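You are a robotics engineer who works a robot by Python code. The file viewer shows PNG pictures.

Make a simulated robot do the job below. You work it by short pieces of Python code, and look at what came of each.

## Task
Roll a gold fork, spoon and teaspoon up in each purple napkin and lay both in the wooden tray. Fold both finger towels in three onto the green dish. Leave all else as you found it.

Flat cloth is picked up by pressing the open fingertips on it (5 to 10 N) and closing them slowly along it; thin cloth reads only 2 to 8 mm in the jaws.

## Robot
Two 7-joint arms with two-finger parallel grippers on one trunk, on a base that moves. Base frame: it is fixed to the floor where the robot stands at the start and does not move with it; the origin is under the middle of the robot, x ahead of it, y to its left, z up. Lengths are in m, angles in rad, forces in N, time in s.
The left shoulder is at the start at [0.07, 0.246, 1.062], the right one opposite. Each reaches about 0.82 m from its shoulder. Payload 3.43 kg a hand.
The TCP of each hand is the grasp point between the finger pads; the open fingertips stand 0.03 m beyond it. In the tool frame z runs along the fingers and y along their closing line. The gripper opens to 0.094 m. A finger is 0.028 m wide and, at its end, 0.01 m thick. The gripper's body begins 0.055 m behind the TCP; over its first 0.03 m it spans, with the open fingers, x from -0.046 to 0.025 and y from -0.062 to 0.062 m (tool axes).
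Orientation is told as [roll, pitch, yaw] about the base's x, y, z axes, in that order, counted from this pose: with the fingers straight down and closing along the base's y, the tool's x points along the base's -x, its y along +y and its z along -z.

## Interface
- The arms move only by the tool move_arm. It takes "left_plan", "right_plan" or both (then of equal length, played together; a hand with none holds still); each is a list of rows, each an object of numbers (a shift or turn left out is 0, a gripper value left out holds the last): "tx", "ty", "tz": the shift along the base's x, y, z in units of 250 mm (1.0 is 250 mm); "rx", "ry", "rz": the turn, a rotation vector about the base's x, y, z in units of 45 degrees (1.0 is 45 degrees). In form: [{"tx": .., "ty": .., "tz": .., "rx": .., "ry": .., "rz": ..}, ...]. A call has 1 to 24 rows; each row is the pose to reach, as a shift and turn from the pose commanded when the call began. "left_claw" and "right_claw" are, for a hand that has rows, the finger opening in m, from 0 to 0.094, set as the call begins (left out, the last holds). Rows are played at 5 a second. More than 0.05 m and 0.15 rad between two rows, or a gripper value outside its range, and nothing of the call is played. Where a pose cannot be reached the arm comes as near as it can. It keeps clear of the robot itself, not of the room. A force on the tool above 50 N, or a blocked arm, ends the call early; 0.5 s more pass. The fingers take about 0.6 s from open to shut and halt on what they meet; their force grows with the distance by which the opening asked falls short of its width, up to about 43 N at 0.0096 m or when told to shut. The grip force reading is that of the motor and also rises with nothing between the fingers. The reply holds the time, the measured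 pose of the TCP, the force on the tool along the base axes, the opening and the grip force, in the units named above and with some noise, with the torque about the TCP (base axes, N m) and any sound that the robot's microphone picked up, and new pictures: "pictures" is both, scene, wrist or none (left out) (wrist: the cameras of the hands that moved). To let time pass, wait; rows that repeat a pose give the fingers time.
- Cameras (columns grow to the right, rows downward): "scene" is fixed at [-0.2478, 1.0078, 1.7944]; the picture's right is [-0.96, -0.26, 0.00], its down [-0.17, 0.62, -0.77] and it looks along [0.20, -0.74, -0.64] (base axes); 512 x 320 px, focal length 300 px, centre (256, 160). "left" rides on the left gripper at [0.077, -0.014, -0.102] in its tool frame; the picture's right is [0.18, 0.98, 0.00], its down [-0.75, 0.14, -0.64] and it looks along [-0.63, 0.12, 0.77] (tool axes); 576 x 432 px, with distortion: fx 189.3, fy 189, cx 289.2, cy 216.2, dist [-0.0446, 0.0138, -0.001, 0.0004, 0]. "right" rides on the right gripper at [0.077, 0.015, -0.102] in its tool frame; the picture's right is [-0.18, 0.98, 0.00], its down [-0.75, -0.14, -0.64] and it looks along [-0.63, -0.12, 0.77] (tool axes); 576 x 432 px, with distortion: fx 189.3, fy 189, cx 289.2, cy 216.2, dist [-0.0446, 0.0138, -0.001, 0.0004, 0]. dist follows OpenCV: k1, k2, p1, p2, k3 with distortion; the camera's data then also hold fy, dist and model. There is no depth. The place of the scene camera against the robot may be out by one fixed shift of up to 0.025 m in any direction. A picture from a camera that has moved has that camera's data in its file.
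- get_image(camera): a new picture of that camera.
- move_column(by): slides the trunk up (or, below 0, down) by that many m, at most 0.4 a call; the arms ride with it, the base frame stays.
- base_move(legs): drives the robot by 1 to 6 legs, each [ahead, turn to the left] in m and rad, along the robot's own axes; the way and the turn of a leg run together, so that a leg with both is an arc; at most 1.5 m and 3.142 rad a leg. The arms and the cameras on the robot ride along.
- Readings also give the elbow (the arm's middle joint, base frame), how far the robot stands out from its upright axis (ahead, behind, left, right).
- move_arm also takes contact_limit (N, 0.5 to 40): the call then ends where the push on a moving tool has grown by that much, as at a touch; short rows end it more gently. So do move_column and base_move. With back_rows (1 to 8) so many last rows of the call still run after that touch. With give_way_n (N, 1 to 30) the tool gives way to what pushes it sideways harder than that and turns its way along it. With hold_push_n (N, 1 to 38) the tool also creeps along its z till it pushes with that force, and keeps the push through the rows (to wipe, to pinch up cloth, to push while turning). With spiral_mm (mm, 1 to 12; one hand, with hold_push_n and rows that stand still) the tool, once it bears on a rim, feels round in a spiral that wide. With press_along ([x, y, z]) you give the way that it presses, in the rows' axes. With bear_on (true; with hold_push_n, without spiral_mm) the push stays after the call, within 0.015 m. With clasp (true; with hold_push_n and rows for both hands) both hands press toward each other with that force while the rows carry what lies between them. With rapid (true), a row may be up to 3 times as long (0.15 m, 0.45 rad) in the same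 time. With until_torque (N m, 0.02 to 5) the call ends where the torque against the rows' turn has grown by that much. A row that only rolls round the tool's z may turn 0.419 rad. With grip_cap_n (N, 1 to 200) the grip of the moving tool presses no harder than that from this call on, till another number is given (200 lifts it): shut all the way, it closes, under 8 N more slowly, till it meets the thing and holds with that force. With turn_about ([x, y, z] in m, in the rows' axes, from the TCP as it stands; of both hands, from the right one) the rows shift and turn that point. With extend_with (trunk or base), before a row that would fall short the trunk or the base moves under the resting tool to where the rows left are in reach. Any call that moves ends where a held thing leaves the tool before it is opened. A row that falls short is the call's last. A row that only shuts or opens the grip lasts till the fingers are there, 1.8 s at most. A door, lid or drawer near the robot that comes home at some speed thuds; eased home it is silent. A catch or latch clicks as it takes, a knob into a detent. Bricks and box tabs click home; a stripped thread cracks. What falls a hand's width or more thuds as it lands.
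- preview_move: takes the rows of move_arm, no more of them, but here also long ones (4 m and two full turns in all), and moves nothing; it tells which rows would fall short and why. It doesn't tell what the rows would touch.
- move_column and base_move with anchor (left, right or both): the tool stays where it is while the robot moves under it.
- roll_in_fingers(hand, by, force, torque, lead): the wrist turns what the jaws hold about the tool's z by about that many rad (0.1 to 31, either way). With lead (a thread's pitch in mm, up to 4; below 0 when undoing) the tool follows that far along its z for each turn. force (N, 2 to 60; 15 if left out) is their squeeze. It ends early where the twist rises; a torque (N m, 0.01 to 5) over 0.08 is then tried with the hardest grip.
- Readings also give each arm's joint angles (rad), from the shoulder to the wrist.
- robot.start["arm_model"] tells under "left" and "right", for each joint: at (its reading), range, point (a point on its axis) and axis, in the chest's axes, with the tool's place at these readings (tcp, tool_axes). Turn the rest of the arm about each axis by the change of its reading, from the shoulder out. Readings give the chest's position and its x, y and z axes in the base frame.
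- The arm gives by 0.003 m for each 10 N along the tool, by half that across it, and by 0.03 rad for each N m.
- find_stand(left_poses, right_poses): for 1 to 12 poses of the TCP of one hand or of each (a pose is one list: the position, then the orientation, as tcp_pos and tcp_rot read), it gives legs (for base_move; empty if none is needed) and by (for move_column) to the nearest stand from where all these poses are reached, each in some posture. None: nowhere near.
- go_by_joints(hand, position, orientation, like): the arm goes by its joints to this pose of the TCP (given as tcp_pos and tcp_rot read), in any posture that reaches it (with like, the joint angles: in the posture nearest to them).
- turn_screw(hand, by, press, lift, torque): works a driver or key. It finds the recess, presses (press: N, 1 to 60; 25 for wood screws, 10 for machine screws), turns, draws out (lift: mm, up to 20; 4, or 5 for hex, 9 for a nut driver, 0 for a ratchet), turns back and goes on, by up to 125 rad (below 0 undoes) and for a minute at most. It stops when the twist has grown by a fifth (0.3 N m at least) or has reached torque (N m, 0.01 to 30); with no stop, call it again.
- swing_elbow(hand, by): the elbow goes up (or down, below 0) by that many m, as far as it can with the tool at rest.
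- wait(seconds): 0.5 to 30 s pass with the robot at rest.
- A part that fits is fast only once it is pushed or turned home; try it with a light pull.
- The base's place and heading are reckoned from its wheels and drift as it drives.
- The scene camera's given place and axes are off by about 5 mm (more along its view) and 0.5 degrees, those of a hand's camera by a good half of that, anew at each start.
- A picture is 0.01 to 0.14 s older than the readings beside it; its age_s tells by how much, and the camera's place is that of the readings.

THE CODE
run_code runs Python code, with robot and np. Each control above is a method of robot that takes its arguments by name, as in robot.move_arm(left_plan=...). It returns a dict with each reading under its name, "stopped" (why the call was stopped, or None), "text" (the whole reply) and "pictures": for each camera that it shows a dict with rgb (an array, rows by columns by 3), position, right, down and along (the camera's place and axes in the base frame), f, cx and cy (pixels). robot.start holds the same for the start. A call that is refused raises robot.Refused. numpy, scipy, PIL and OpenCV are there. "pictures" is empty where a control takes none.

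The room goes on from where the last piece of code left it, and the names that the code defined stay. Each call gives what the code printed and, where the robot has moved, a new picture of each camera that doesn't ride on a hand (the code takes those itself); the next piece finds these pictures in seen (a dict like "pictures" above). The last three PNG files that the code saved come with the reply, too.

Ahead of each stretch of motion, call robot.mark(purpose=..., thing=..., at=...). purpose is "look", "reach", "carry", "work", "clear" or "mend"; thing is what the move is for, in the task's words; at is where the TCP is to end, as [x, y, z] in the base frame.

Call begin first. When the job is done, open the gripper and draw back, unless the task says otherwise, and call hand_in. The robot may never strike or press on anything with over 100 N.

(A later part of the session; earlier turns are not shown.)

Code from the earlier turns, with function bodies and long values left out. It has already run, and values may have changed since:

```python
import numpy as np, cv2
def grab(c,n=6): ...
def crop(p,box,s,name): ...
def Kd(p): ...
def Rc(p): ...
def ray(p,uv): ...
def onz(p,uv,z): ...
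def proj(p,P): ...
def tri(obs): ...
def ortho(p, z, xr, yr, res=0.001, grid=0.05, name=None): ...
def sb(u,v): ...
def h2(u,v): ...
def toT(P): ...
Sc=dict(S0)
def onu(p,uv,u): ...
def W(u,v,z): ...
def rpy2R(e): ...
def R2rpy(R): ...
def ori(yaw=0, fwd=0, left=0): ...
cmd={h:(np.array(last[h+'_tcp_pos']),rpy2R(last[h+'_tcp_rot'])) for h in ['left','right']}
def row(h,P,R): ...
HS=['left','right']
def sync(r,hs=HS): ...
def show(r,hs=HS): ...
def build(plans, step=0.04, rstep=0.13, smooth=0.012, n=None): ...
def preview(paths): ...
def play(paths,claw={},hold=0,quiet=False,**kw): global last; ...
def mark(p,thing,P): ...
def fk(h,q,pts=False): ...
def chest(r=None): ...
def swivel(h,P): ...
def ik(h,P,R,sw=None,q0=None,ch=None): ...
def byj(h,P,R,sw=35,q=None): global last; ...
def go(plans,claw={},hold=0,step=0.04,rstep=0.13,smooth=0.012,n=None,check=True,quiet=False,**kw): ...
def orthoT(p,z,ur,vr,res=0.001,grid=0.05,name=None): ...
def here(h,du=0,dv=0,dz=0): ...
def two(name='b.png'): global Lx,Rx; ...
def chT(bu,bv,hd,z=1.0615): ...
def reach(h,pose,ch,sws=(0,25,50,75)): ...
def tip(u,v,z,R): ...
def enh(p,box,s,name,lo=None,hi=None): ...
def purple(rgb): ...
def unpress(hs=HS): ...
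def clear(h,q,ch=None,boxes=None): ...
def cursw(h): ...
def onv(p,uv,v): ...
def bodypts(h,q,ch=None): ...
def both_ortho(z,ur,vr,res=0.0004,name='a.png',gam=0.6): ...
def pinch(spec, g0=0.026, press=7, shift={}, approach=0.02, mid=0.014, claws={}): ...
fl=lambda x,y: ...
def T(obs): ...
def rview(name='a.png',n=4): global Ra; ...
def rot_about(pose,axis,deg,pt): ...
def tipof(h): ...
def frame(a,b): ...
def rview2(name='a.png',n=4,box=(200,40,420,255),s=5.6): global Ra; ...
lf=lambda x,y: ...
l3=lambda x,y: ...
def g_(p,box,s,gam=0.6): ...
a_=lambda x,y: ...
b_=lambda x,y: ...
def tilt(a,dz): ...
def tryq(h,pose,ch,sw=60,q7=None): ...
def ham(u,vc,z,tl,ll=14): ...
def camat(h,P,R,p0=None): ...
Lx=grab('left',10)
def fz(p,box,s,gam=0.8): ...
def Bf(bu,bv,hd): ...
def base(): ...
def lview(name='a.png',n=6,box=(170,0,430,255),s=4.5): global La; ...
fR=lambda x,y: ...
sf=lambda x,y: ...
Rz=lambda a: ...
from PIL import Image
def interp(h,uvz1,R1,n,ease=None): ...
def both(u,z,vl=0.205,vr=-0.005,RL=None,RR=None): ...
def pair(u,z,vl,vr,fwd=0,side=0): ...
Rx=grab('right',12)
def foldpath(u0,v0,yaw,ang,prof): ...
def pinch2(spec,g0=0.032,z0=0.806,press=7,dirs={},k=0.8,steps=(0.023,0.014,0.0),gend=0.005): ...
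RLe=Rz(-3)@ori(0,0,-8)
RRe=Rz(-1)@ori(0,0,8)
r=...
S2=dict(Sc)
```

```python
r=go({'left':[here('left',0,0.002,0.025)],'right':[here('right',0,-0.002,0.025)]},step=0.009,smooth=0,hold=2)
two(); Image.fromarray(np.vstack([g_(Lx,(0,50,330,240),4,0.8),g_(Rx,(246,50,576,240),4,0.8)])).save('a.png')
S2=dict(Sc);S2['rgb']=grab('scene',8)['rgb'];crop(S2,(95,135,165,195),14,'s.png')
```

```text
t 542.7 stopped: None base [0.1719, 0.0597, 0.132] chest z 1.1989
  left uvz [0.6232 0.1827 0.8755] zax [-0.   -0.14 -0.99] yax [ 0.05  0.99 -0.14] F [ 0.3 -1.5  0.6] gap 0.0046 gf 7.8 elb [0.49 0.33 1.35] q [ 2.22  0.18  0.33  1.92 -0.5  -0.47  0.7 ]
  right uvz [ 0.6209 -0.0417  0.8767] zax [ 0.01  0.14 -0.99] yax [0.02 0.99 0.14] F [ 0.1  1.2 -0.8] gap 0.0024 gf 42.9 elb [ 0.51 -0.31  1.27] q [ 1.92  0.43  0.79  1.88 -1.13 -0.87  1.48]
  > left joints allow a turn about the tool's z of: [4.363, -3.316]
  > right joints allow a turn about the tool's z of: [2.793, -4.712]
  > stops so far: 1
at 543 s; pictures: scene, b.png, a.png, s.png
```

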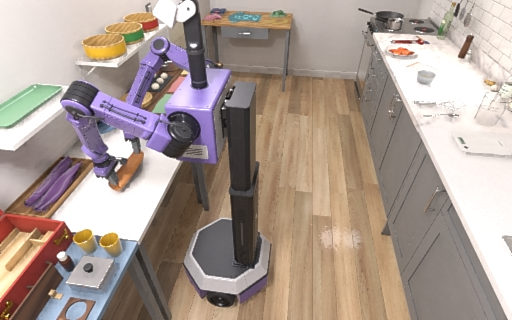

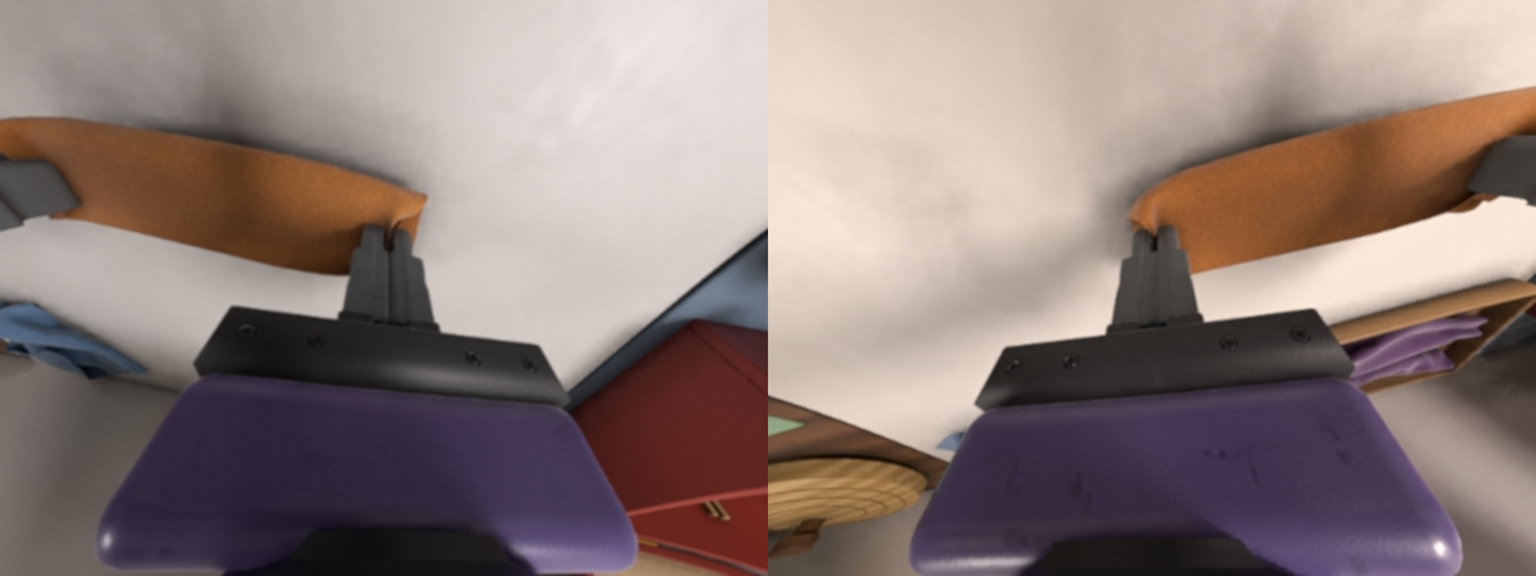

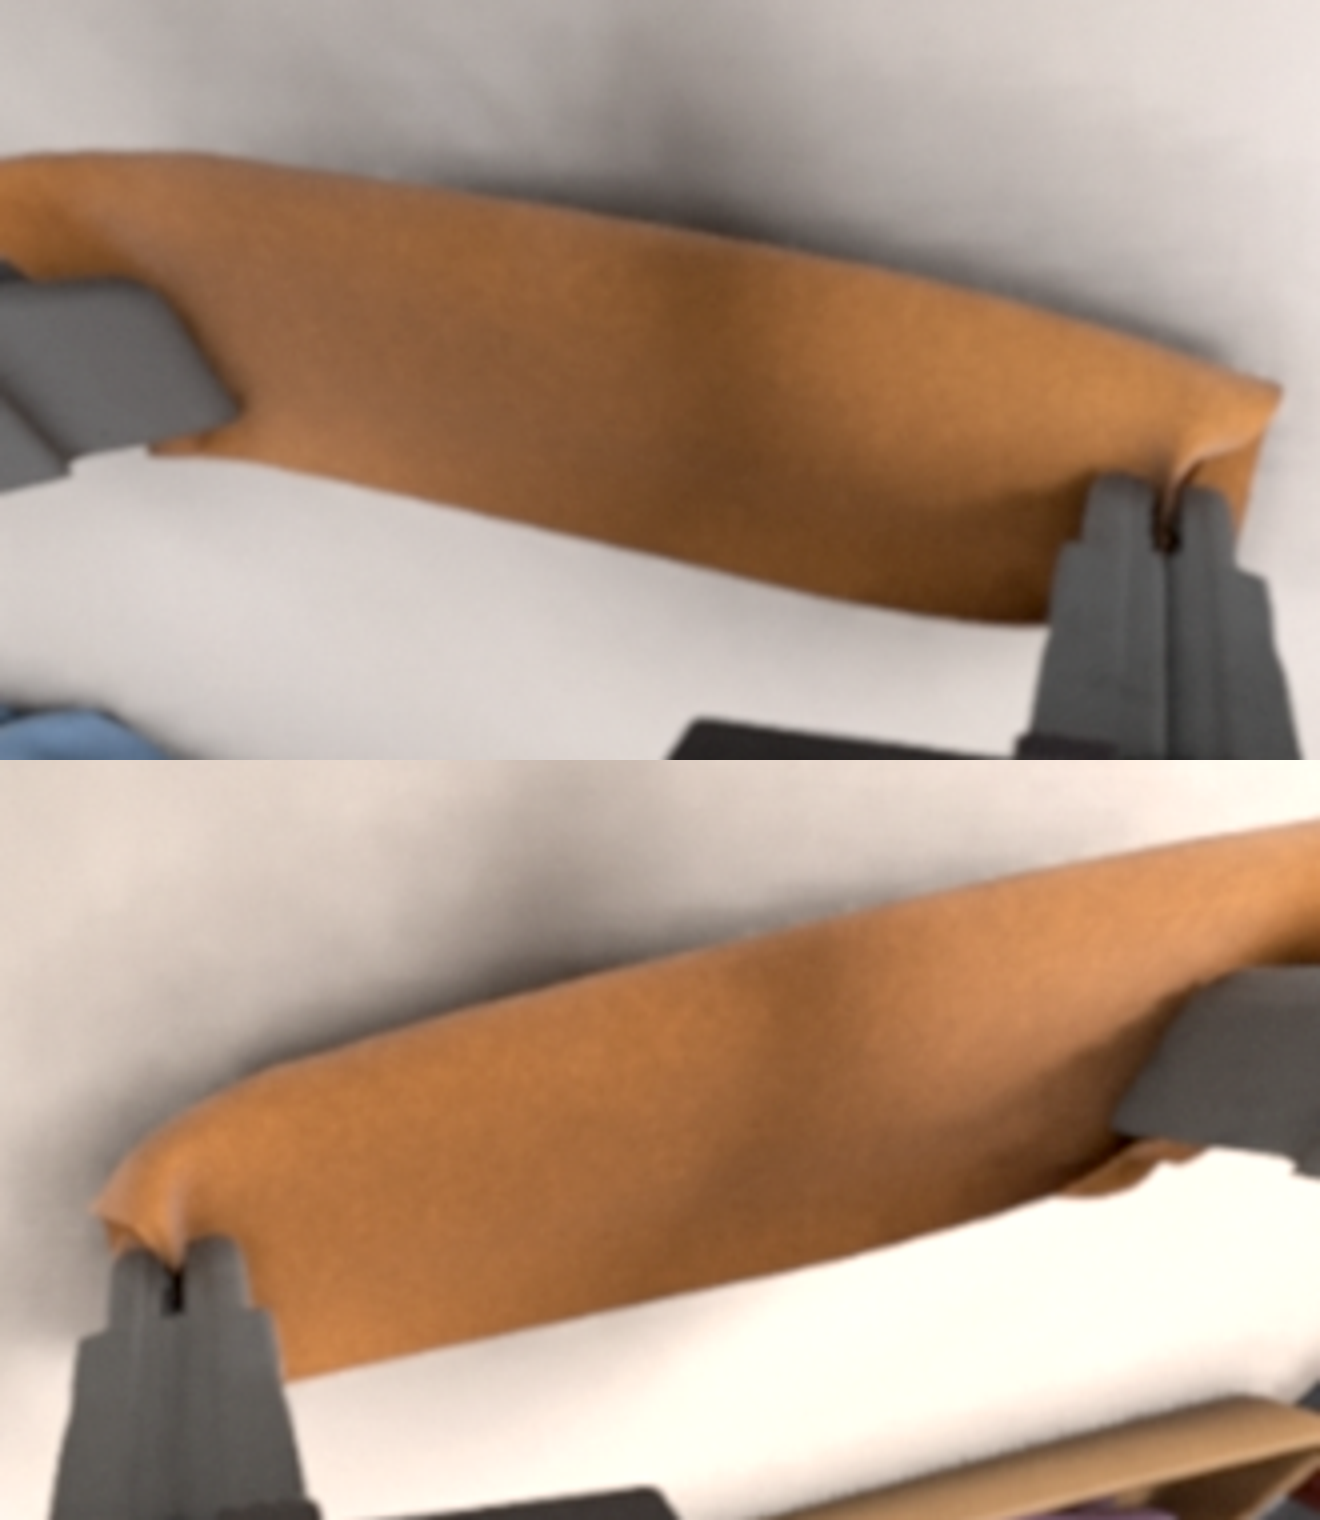

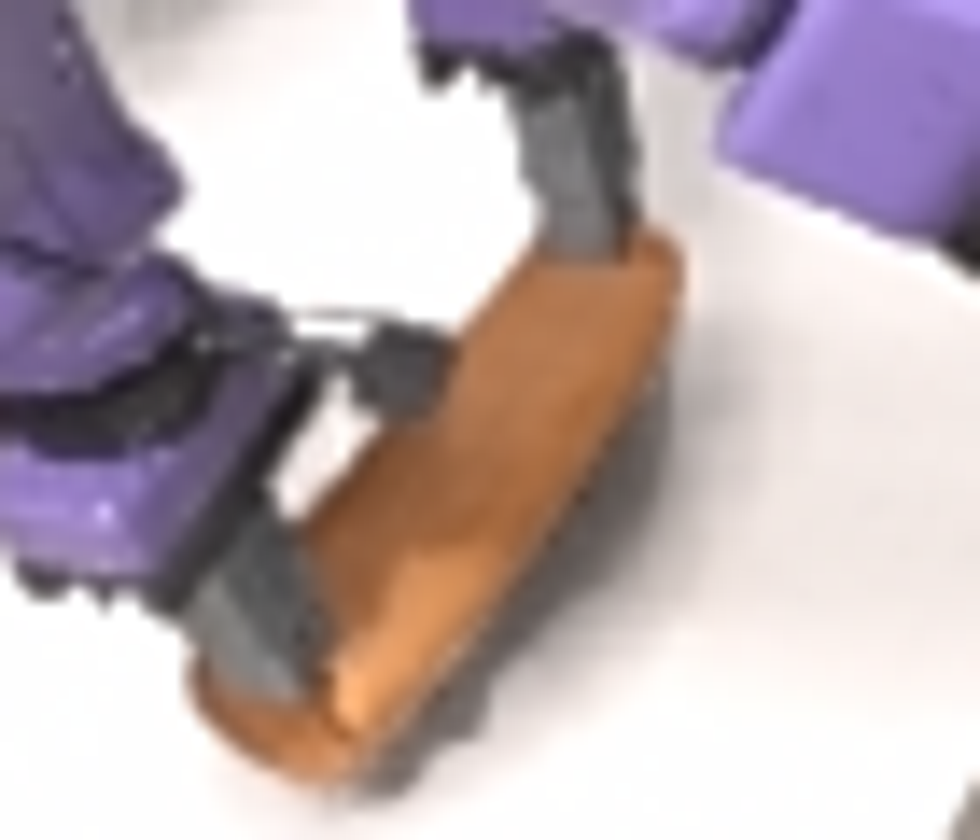

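```python
r=go({'left':[here('left',0,0.0,0.055)],'right':[here('right',0,0.0,0.055)]},step=0.014,smooth=0,hold=1)
two(); 
S2=dict(Sc);S2['rgb']=grab('scene',8)['rgb'];crop(S2,(90,125,165,195),13,'s.png')
```

```text
t 544.3 stopped: None base [0.1719, 0.0597, 0.132] chest z 1.1984
  left uvz [0.624  0.1827 0.9311] zax [-0.   -0.14 -0.99] yax [ 0.05  0.99 -0.14] F [-0.  -1.2  0.4] gap 0.0046 gf 7.7 elb [0.46 0.34 1.38] q [ 2.37  0.24  0.36  1.98 -0.43 -0.6   0.71]
  right uvz [ 0.6219 -0.0415  0.9312] zax [ 0.    0.14 -0.99] yax [0.02 0.99 0.14] F [-0.1  0.6 -0.2] gap 0.0024 gf 42.4 elb [ 0.5  -0.32  1.3 ] q [ 2.04  0.48  0.83  1.94 -1.   -0.98  1.48]
  > left joints allow a turn about the tool's z of: [4.363, -2.967]
  > right joints allow a turn about the tool's z of: [2.793, -4.712]
  > stops so far: 1
at 544 s; pictures: scene, b.png, s.png
```

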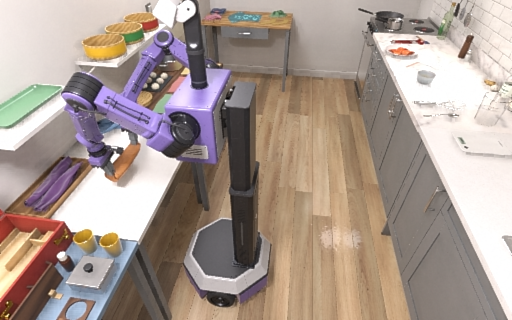

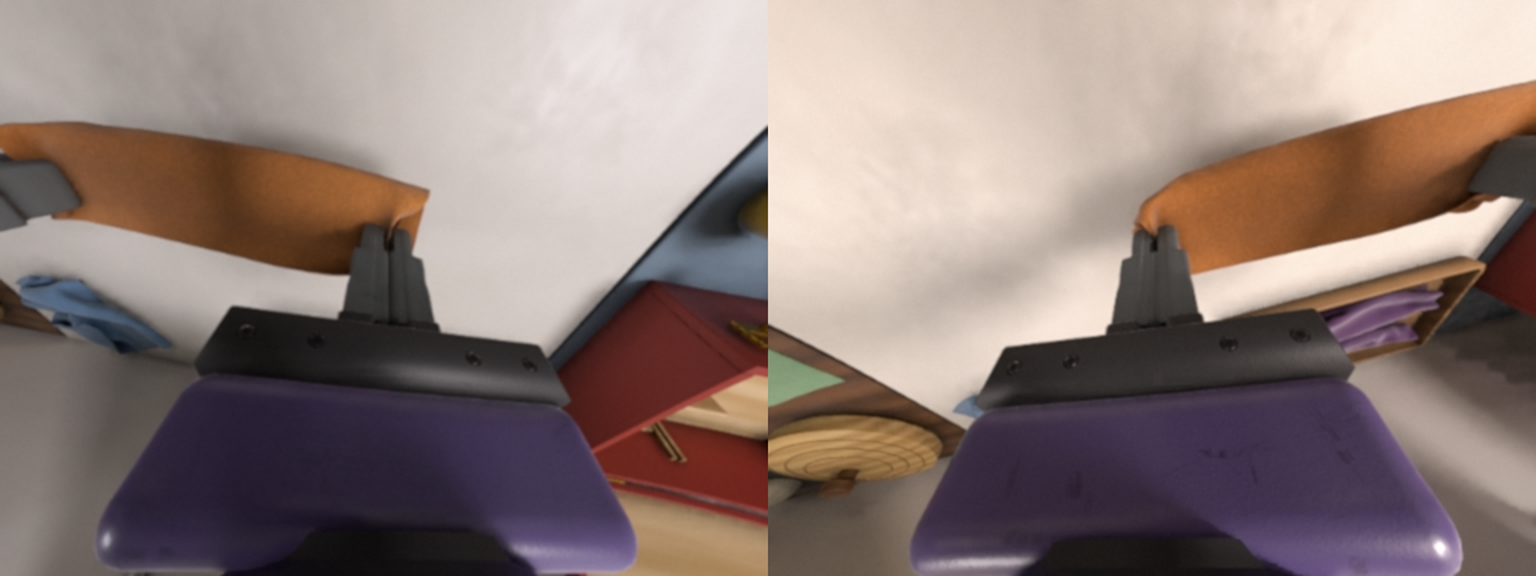

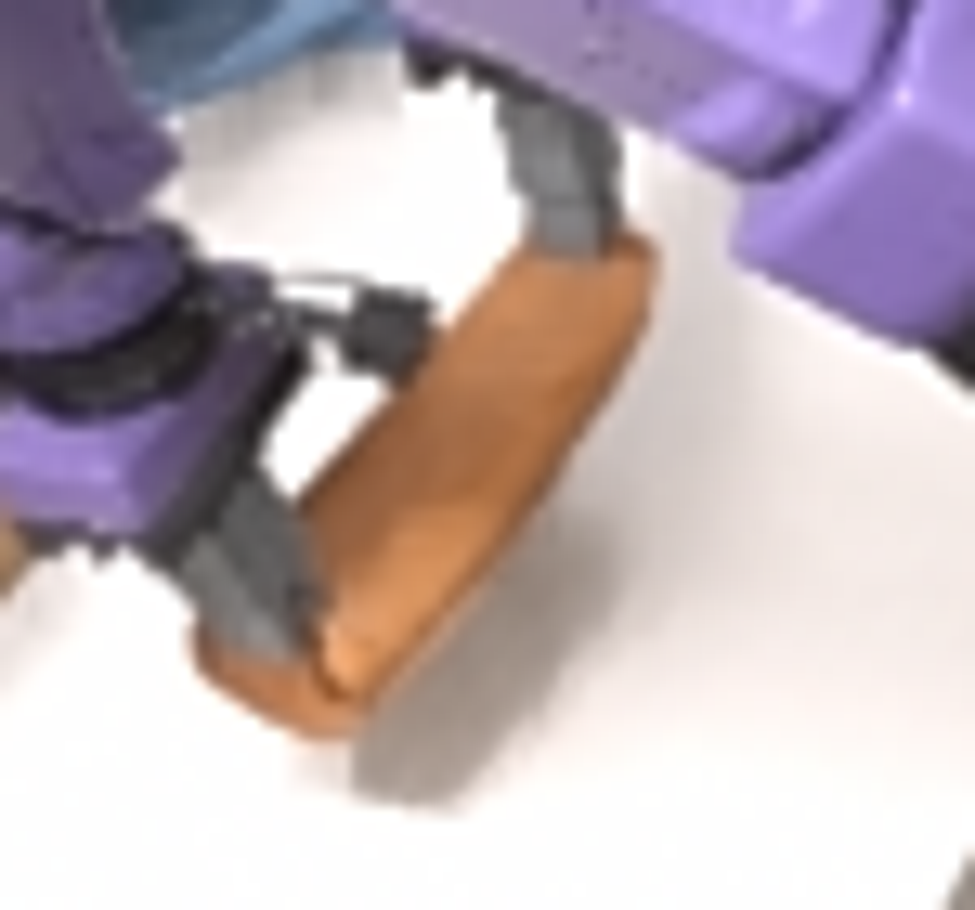

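```python
a=orthoT(S2,1.187,(0.76,1.06),(-0.14,0.40),res=0.0005,grid=0.02);Image.fromarray(a).save('a.png')
crop(S2,(0,70,100,160),10,'s.png')
for bu in (0.33,0.36,0.38):
  for cz in (1.20,1.255):
    c=chT(bu,0.04,0.6,cz)
    print(bu,cz)
    for h,v,R,q7 in (('left',0.217,Rz(-1)@ori(0,5,-8),0.7),('right',-0.007,Rz(1)@ori(0,5,8),1.5)):
        print('  ',tryq(h,tip(0.94,v,1.18,R),c,sw=60,q7=q7))
```

```text
0.33 1.2
   l q=[ 2.23  0.44  1.02  1.12 -0.3  -1.81  1.08] e=0.000 sw=60 elb=[0.62 0.39 1.35] {'wall': (0.042, 'body'), 'dish': (0.058, 'body')}
   r q=[ 2.14  0.2   1.16  0.97 -0.33 -1.84  1.27] e=0.000 sw=60 elb=[ 0.65 -0.23  1.35] {'wall': (0.042, 'body')}
0.33 1.255
   l q=[ 2.18  0.49  1.    1.23 -0.42 -1.66  1.04] e=0.000 sw=60 elb=[0.62 0.4  1.39] {'wall': (0.042, 'body'), 'dish': (0.058, 'body')}
   r q=[ 2.09  0.25  1.13  1.1  -0.44 -1.67  1.24] e=0.000 sw=60 elb=[ 0.66 -0.25  1.39] {'wall': (0.042, 'body')}
0.36 1.2
   l q=[ 2.31  0.53  1.    1.3  -0.32 -1.76  1.12] e=0.000 sw=60 elb=[0.63 0.41 1.37] {'wall': (0.042, 'body'), 'dish': (0.058, 'body')}
   r q=[ 2.2   0.29  1.17  1.17 -0.36 -1.78  1.33] e=0.000 sw=60 elb=[ 0.67 -0.26  1.36] {'wall': (0.042, 'body')}
0.36 1.255
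   l q=[ 2.25  0.57  0.97  1.4  -0.44 -1.61  1.09] e=0.000 sw=60 elb=[0.64 0.42 1.4 ] {'wall': (0.042, 'body'), 'dish': (0.058, 'body')}
   r q=[ 2.14  0.32  1.13  1.28 -0.47 -1.63  1.31] e=0.000 sw=60 elb=[ 0.68 -0.27  1.4 ] {'wall': (0.042, 'body')}
0.38 1.2
   l q=[ 2.36  0.58  0.98  1.41 -0.33 -1.74  1.15] e=0.000 sw=60 elb=[0.64 0.43 1.37] {'wall': (0.042, 'body'), 'dish': (0.058, 'body')}
   r q=[ 2.23  0.33  1.17  1.29 -0.37 -1.75  1.38] e=0.000 sw=60 elb=[ 0.68 -0.27  1.36] {'wall': (0.042, 'body')}
0.38 1.255
   l q=[ 2.3   0.61  0.95  1.51 -0.46 -1.59  1.12] e=0.000 sw=60 elb=[0.64 0.44 1.41] {'wall': (0.042, 'body'), 'dish': (0.058, 'body')}
   r q=[ 2.17  0.37  1.13  1.39 -0.49 -1.6   1.35] e=0.000 sw=60 elb=[ 0.69 -0.28  1.4 ] {'wall': (0.042, 'body')}
at 544 s; pictures: a.png, s.png
```

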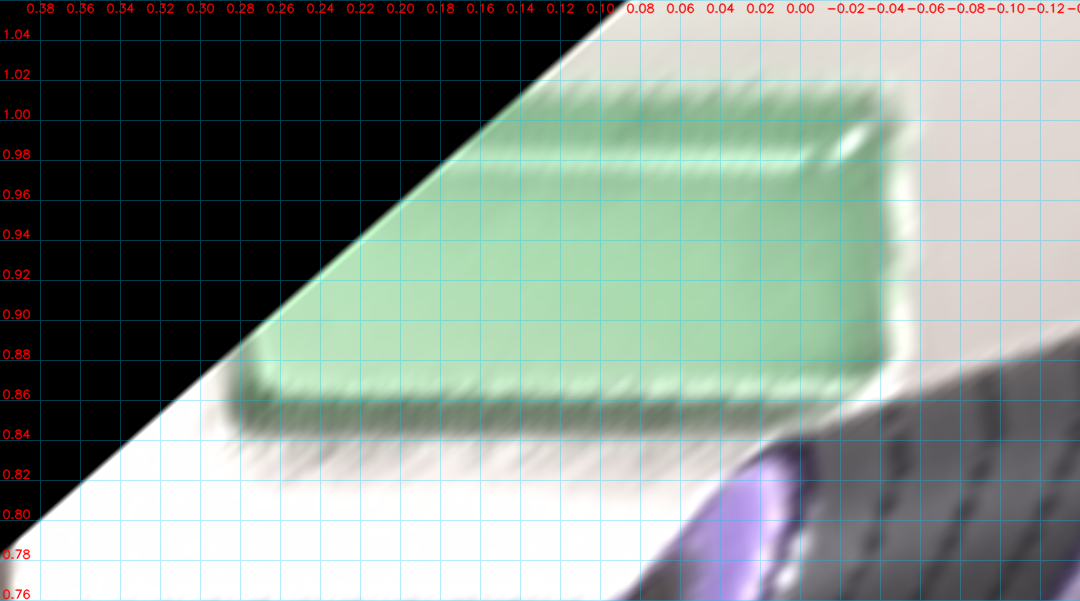

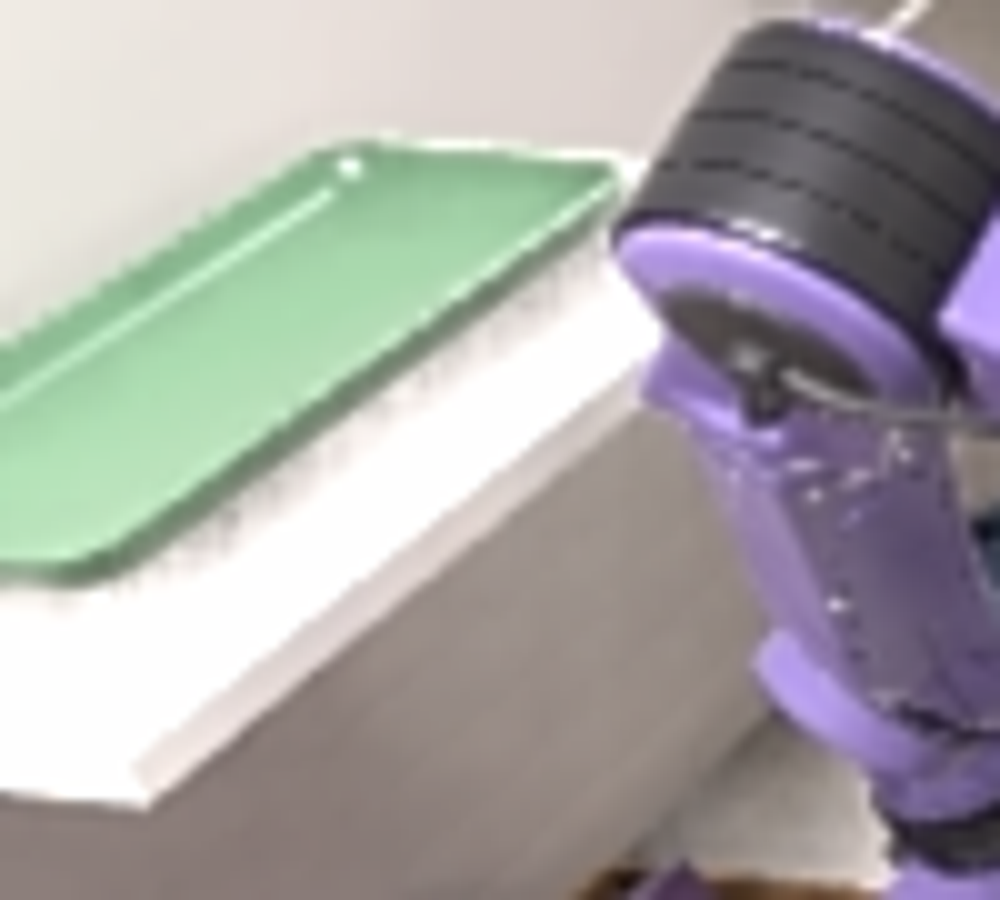

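```python
pL=toT(tipof('left'));pR=toT(tipof('right'));print(pL,pR,np.linalg.norm(pL-pR))
hw=np.linalg.norm(pL-pR)/2
RLd=ori(0,5,-8);RRd=ori(0,5,8)
def carry(u,vc,z,f=5): return tip(u,vc+hw,z,ori(0,f,-8)),tip(u,vc-hw,z,ori(0,f,8))
way=[carry(0.635,0.085,1.05,1),carry(0.675,0.105,1.21,4),carry(0.71,0.113,1.255,5),carry(0.745,0.113,1.26,5)]
pl=[w[0] for w in way];pr=[w[1] for w in way]
print(preview(build({'left':pl,'right':pr},step=0.03)))
mark('carry','orange finger towel',tip(0.91,0.113+hw,1.26,RLd)[0])
r=go({'left':pl,'right':pr},step=0.03)
if not r['stopped'] and r['left_finger_gap']>0.0012 and r['right_finger_gap']>0.0012:
    r=robot.base_move(legs=[[0.165,0.0]]);last=r;sync(r);show(r,HS);print(base())
two(); both_ortho(1.187,(0.78,1.06),(-0.10,0.34))
```

```text
[0.6234 0.1793 0.9013] [ 0.6209 -0.0376  0.9018] 0.21693877171719733
every row is in reach
t 547.7 stopped: None base [0.1719, 0.0597, 0.132] chest z 1.1988
  left uvz [0.7431 0.225  1.2887] zax [ 0.08 -0.14 -0.99] yax [ 0.01  0.99 -0.14] F [-0.  -1.7 -0.2] gap 0.0046 gf 8.2 elb [0.41 0.34 1.43] q [ 2.63  0.25  0.49  1.15  0.24 -1.81  0.87]
  right uvz [0.7429 0.0008 1.2886] zax [ 0.09  0.14 -0.99] yax [-0.    0.99  0.14] F [0.8 0.4 0.6] gap 0.0024 gf 43.0 elb [ 0.47 -0.22  1.39] q [ 2.34  0.14  1.09  0.97 -0.08 -1.96  1.37]
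  > left joints allow a turn about the tool's z of: [4.887, -2.443]
  > right joints allow a turn about the tool's z of: [2.094, -5.061]
  > stops so far: 1
t 549.9 stopped: None base [0.3342, 0.0757, 0.131] chest z 1.1987
  left uvz [0.9081 0.2266 1.2881] zax [ 0.08 -0.14 -0.99] yax [ 0.01  0.99 -0.14] F [ 0.4 -0.9 -0.1] gap 0.0046 gf 7.5 elb [0.57 0.34 1.43] q [ 2.63  0.25  0.49  1.15  0.24 -1.81  0.87]
  right uvz [0.9079 0.0025 1.288 ] zax [ 0.09  0.14 -0.99] yax [-0.    0.99  0.14] F [0.  0.4 0.3] gap 0.0024 gf 43.0 elb [ 0.63 -0.22  1.39] q [ 2.34  0.14  1.09  0.96 -0.08 -1.96  1.37]
  > stops so far: 1
(np.float64(0.34093443317429944), np.float64(0.034407009113247795), np.float64(0.5057471162137848))
at 550 s; pictures: scene, b.png, a.png
```

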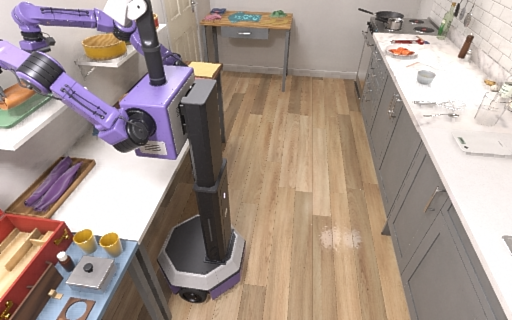

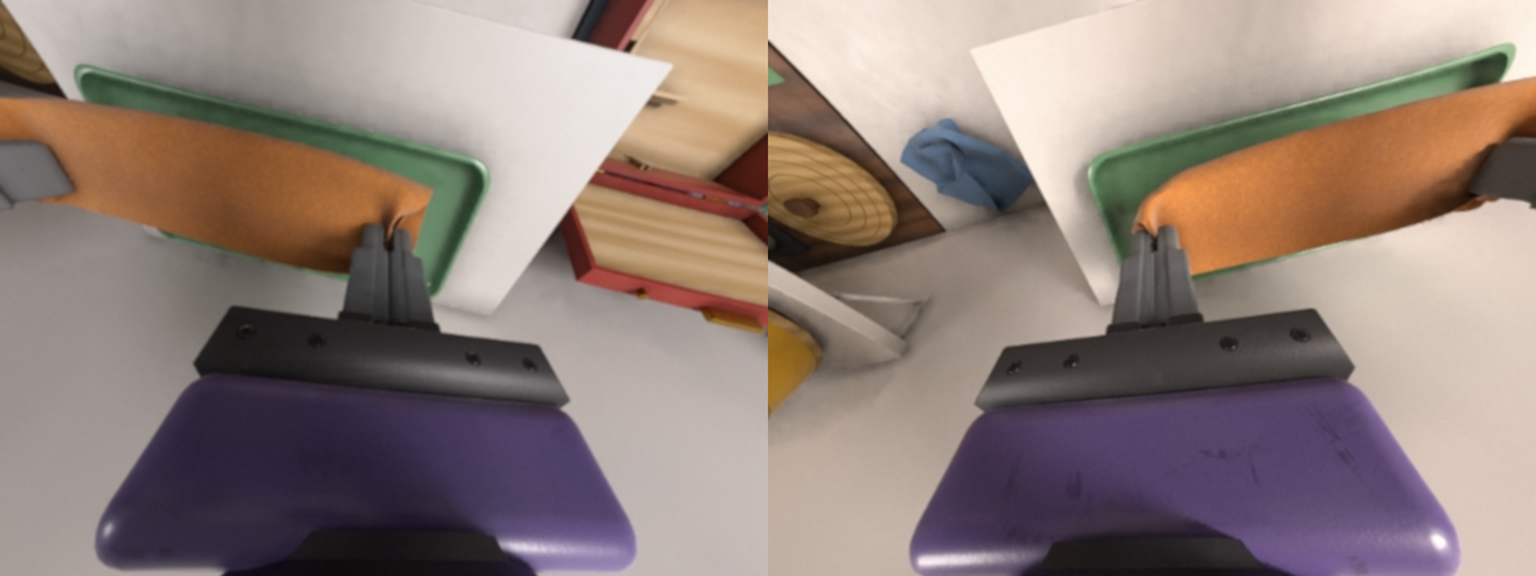

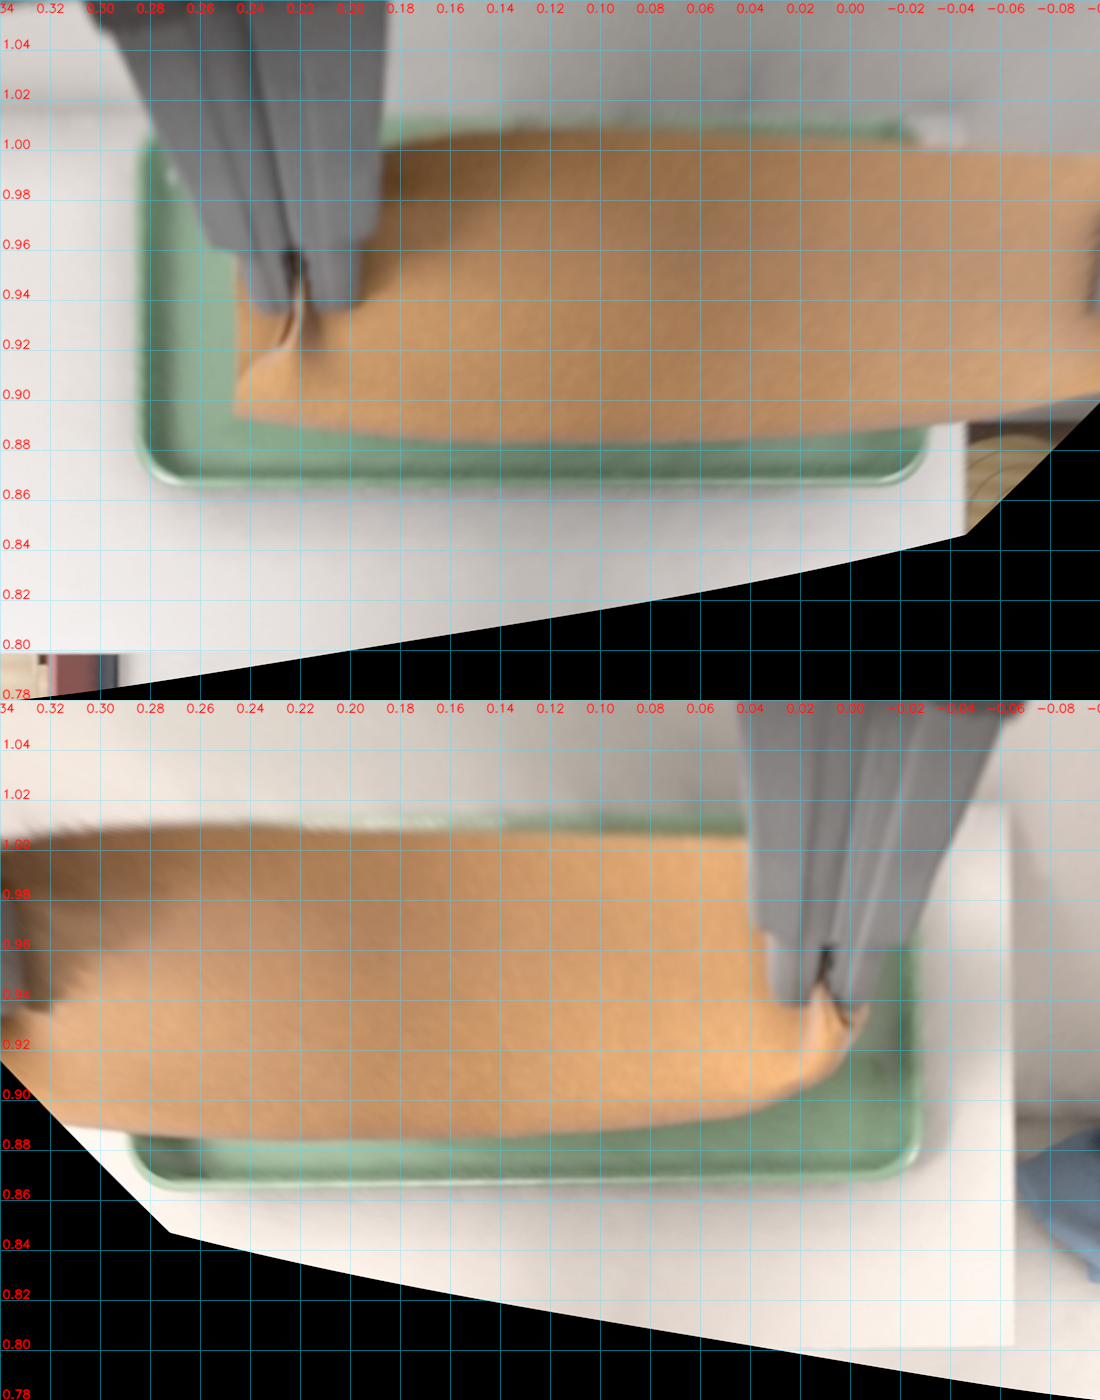

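```python
def carry(u,vc,z,f=5,s=8,w=0): return tip(u,vc+hw+w,z,ori(0,f,-s)),tip(u,vc-hw-w,z,ori(0,f,s))
way=[carry(0.934,0.127,1.24,5,7),carry(0.939,0.129,1.215,4,5),carry(0.939,0.129,1.185,3,2,0.001)]
pl=[w[0] for w in way];pr=[w[1] for w in way]
ch=chest()
print(tryq('left',pl[-1],ch,sw=cursw('left'),q7=0.9));print(tryq('right',pr[-1],ch,sw=cursw('right'),q7=1.3))
mark('carry','orange finger towel',pl[-1][0])
r=go({'left':pl,'right':pr},step=0.012,smooth=0.004,hold=1)
two(); both_ortho(1.18,(0.82,1.04),(-0.06,0.32))
S2=dict(Sc);S2['rgb']=grab('scene',8)['rgb'];crop(S2,(0,65,80,140),12,'s.png')
```

```text
l q=[ 2.49  0.24  0.49  1.15  0.06 -1.7   0.84] e=0.000 sw=29 elb=[0.6  0.34 1.41] {'wall': (0.041, 'body')}
r q=[ 2.18  0.02  1.08  0.84 -0.19 -1.96  1.35] e=0.000 sw=51 elb=[ 0.66 -0.19  1.35] {'wall': (0.041, 'body')}
t 552.6 stopped: None base [0.3341, 0.0757, 0.131] chest z 1.1988
  left uvz [0.9351 0.2387 1.2157] zax [ 0.05 -0.04 -1.  ] yax [ 0.    1.   -0.04] F [ 0.3 -3.7  0.3] gap 0.0046 gf 7.8 elb [0.6  0.33 1.41] q [ 2.51  0.2   0.43  1.14  0.13 -1.69  0.8 ]
  right uvz [0.9349 0.0194 1.2157] zax [ 0.05  0.04 -1.  ] yax [-0.    1.    0.04] F [0.2 3.1 1.2] gap 0.0024 gf 43.1 elb [ 0.66 -0.18  1.36] q [ 2.21  0.    1.    0.84 -0.13 -1.93  1.31]
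  > left joints allow a turn about the tool's z of: [4.887, -2.618]
  > right joints allow a turn about the tool's z of: [1.92, -5.061]
  > stops so far: 1
at 553 s; pictures: scene, b.png, a.png, s.png
```

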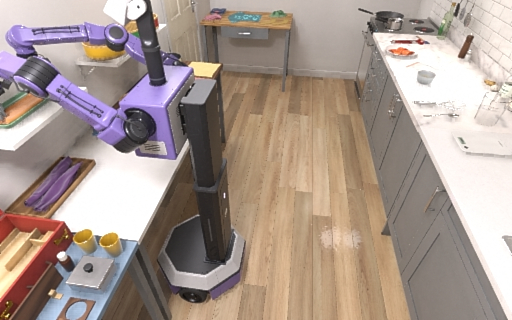

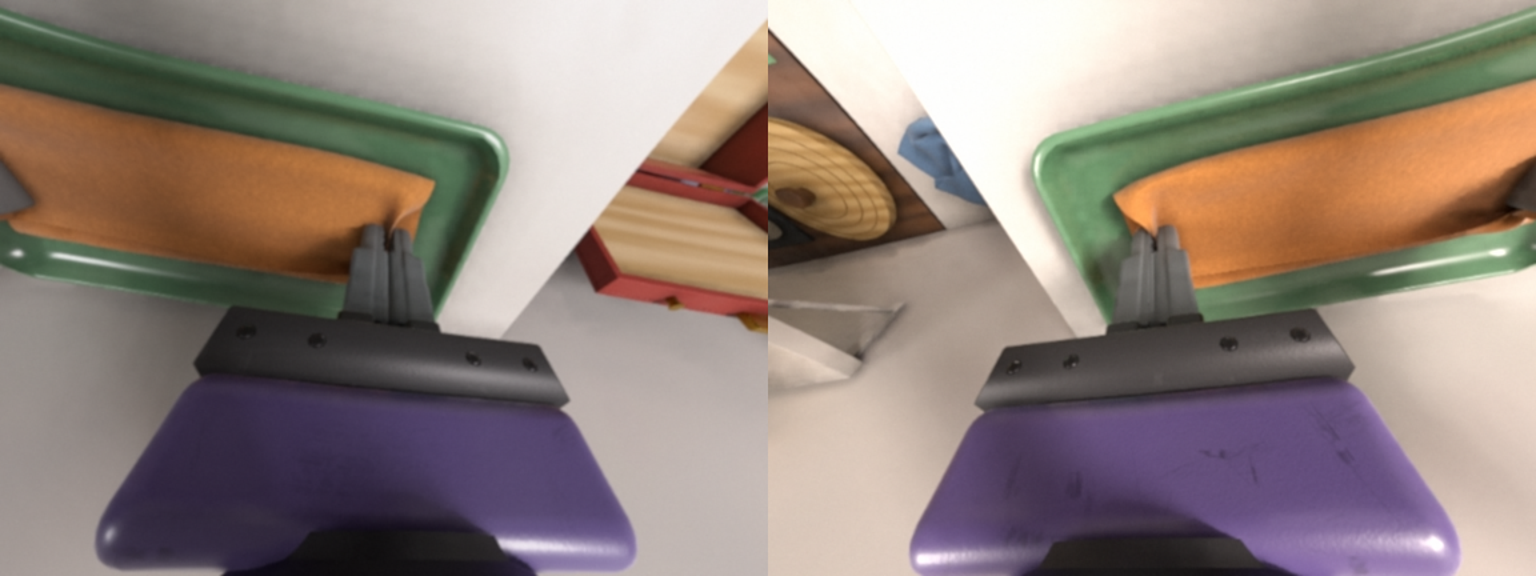

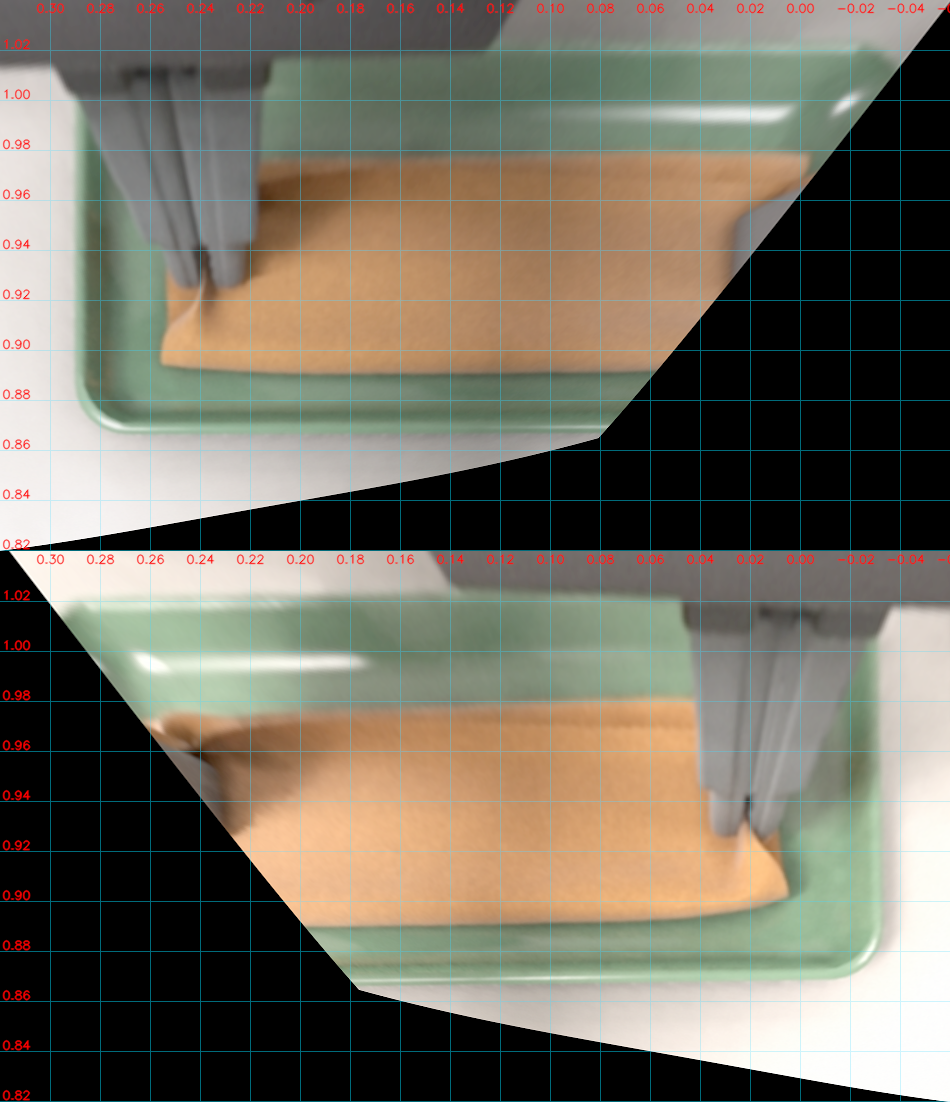

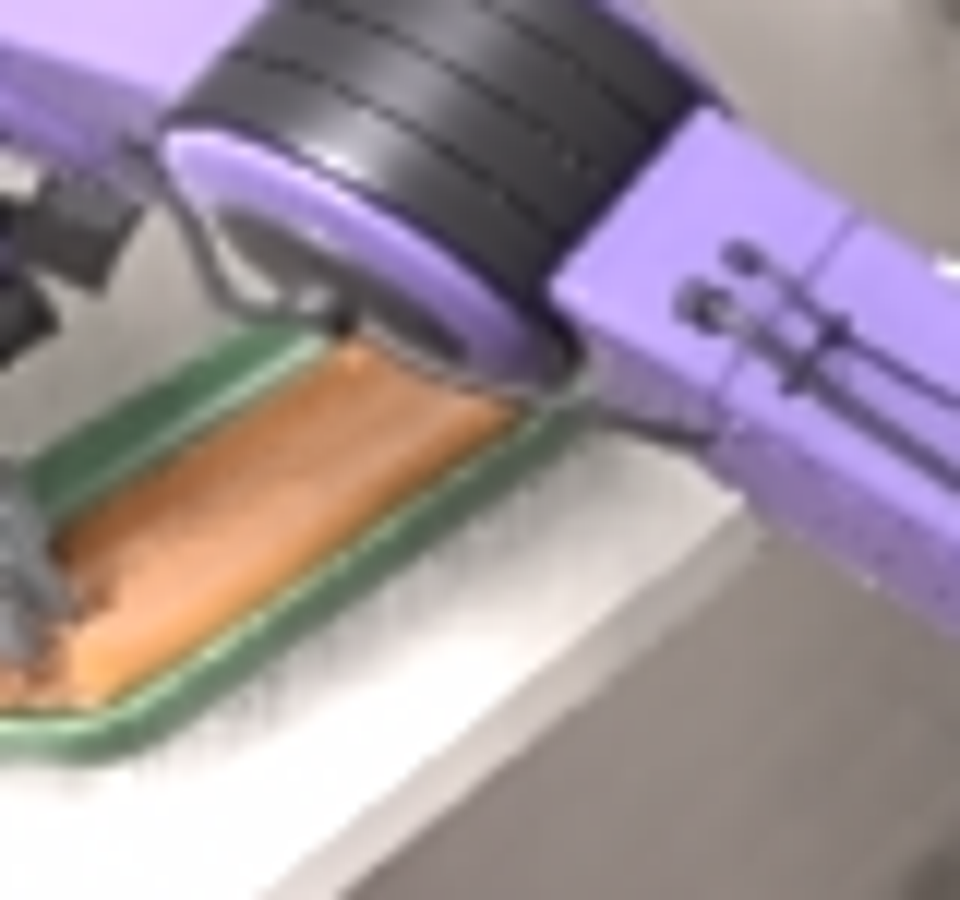

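```python
def rel(u,vc,z,w,f=3,s=0): return tip(u,vc+hw+w,z,ori(0,f,-s)),tip(u,vc-hw-w,z,ori(0,f,s))
mark('clear','orange finger towel',rel(0.92,0.129,1.25,0.03)[0][0])
a=rel(0.939,0.129,1.183,-0.001,3,1)
r=play({'left':[a[0]],'right':[a[1]]},quiet=True)
r=play({'left':[a[0]],'right':[a[1]]},claw={'left':0.02,'right':0.02},hold=1)
way=[rel(0.939,0.129,1.183,0.008,3,0),rel(0.939,0.129,1.186,0.017,3,-2),rel(0.939,0.129,1.196,0.025,3,-2),rel(0.935,0.129,1.22,0.028,4,0),rel(0.915,0.129,1.25,0.028,5,0)]
r=go({'left':[w[0] for w in way],'right':[w[1] for w in way]},step=0.01,smooth=0.002,hold=1)
two(); both_ortho(1.18,(0.82,1.04),(-0.06,0.32))
S2=dict(Sc);S2['rgb']=grab('scene',8)['rgb'];crop(S2,(0,65,80,140),12,'s.png')
```

```text
t 553.9 stopped: None base [0.3341, 0.0757, 0.131] chest z 1.1988
  left uvz [0.9348 0.2376 1.2139] zax [ 0.06 -0.02 -1.  ] yax [ 0.    1.   -0.02] F [0.4 0.5 0.7] gap 0.0196 gf 0.0 elb [0.6  0.33 1.41] q [ 2.51  0.19  0.43  1.16  0.12 -1.68  0.8 ]
  right uvz [0.9355 0.0215 1.2143] zax [ 0.06  0.01 -1.  ] yax [-0.    1.    0.01] F [ 0.6 -1.4  1.2] gap 0.0196 gf 0.1 elb [ 0.66 -0.18  1.36] q [ 2.2  -0.02  1.    0.82 -0.13 -1.94  1.32]
  > left joints allow a turn about the tool's z of: [4.887, -2.618]
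  > right joints allow a turn about the tool's z of: [1.92, -5.061]
  > stops so far: 1
t 556.4 stopped: None base [0.3341, 0.0757, 0.131] chest z 1.199
  left uvz [0.9097 0.2658 1.2814] zax [ 0.09  0.   -1.  ] yax [0. 1. 0.] F [-0.1  0.5 -0.6] gap 0.0196 gf 0.0 elb [0.57 0.34 1.44] q [ 2.65  0.24  0.43  1.16  0.15 -1.82  0.83]
  right uvz [ 0.9098 -0.0073  1.2806] zax [ 0.09 -0.   -1.  ] yax [0. 1. 0.] F [ 0.6 -0.9 -0.1] gap 0.0196 gf 0.0 elb [ 0.63 -0.2   1.39] q [ 2.35  0.07  1.02  0.91 -0.06 -2.06  1.38]
  > left joints allow a turn about the tool's z of: [4.887, -2.618]
  > right joints allow a turn about the tool's z of: [1.92, -5.061]
  > stops so far: 1
at 556 s; pictures: scene, b.png, a.png, s.png
```

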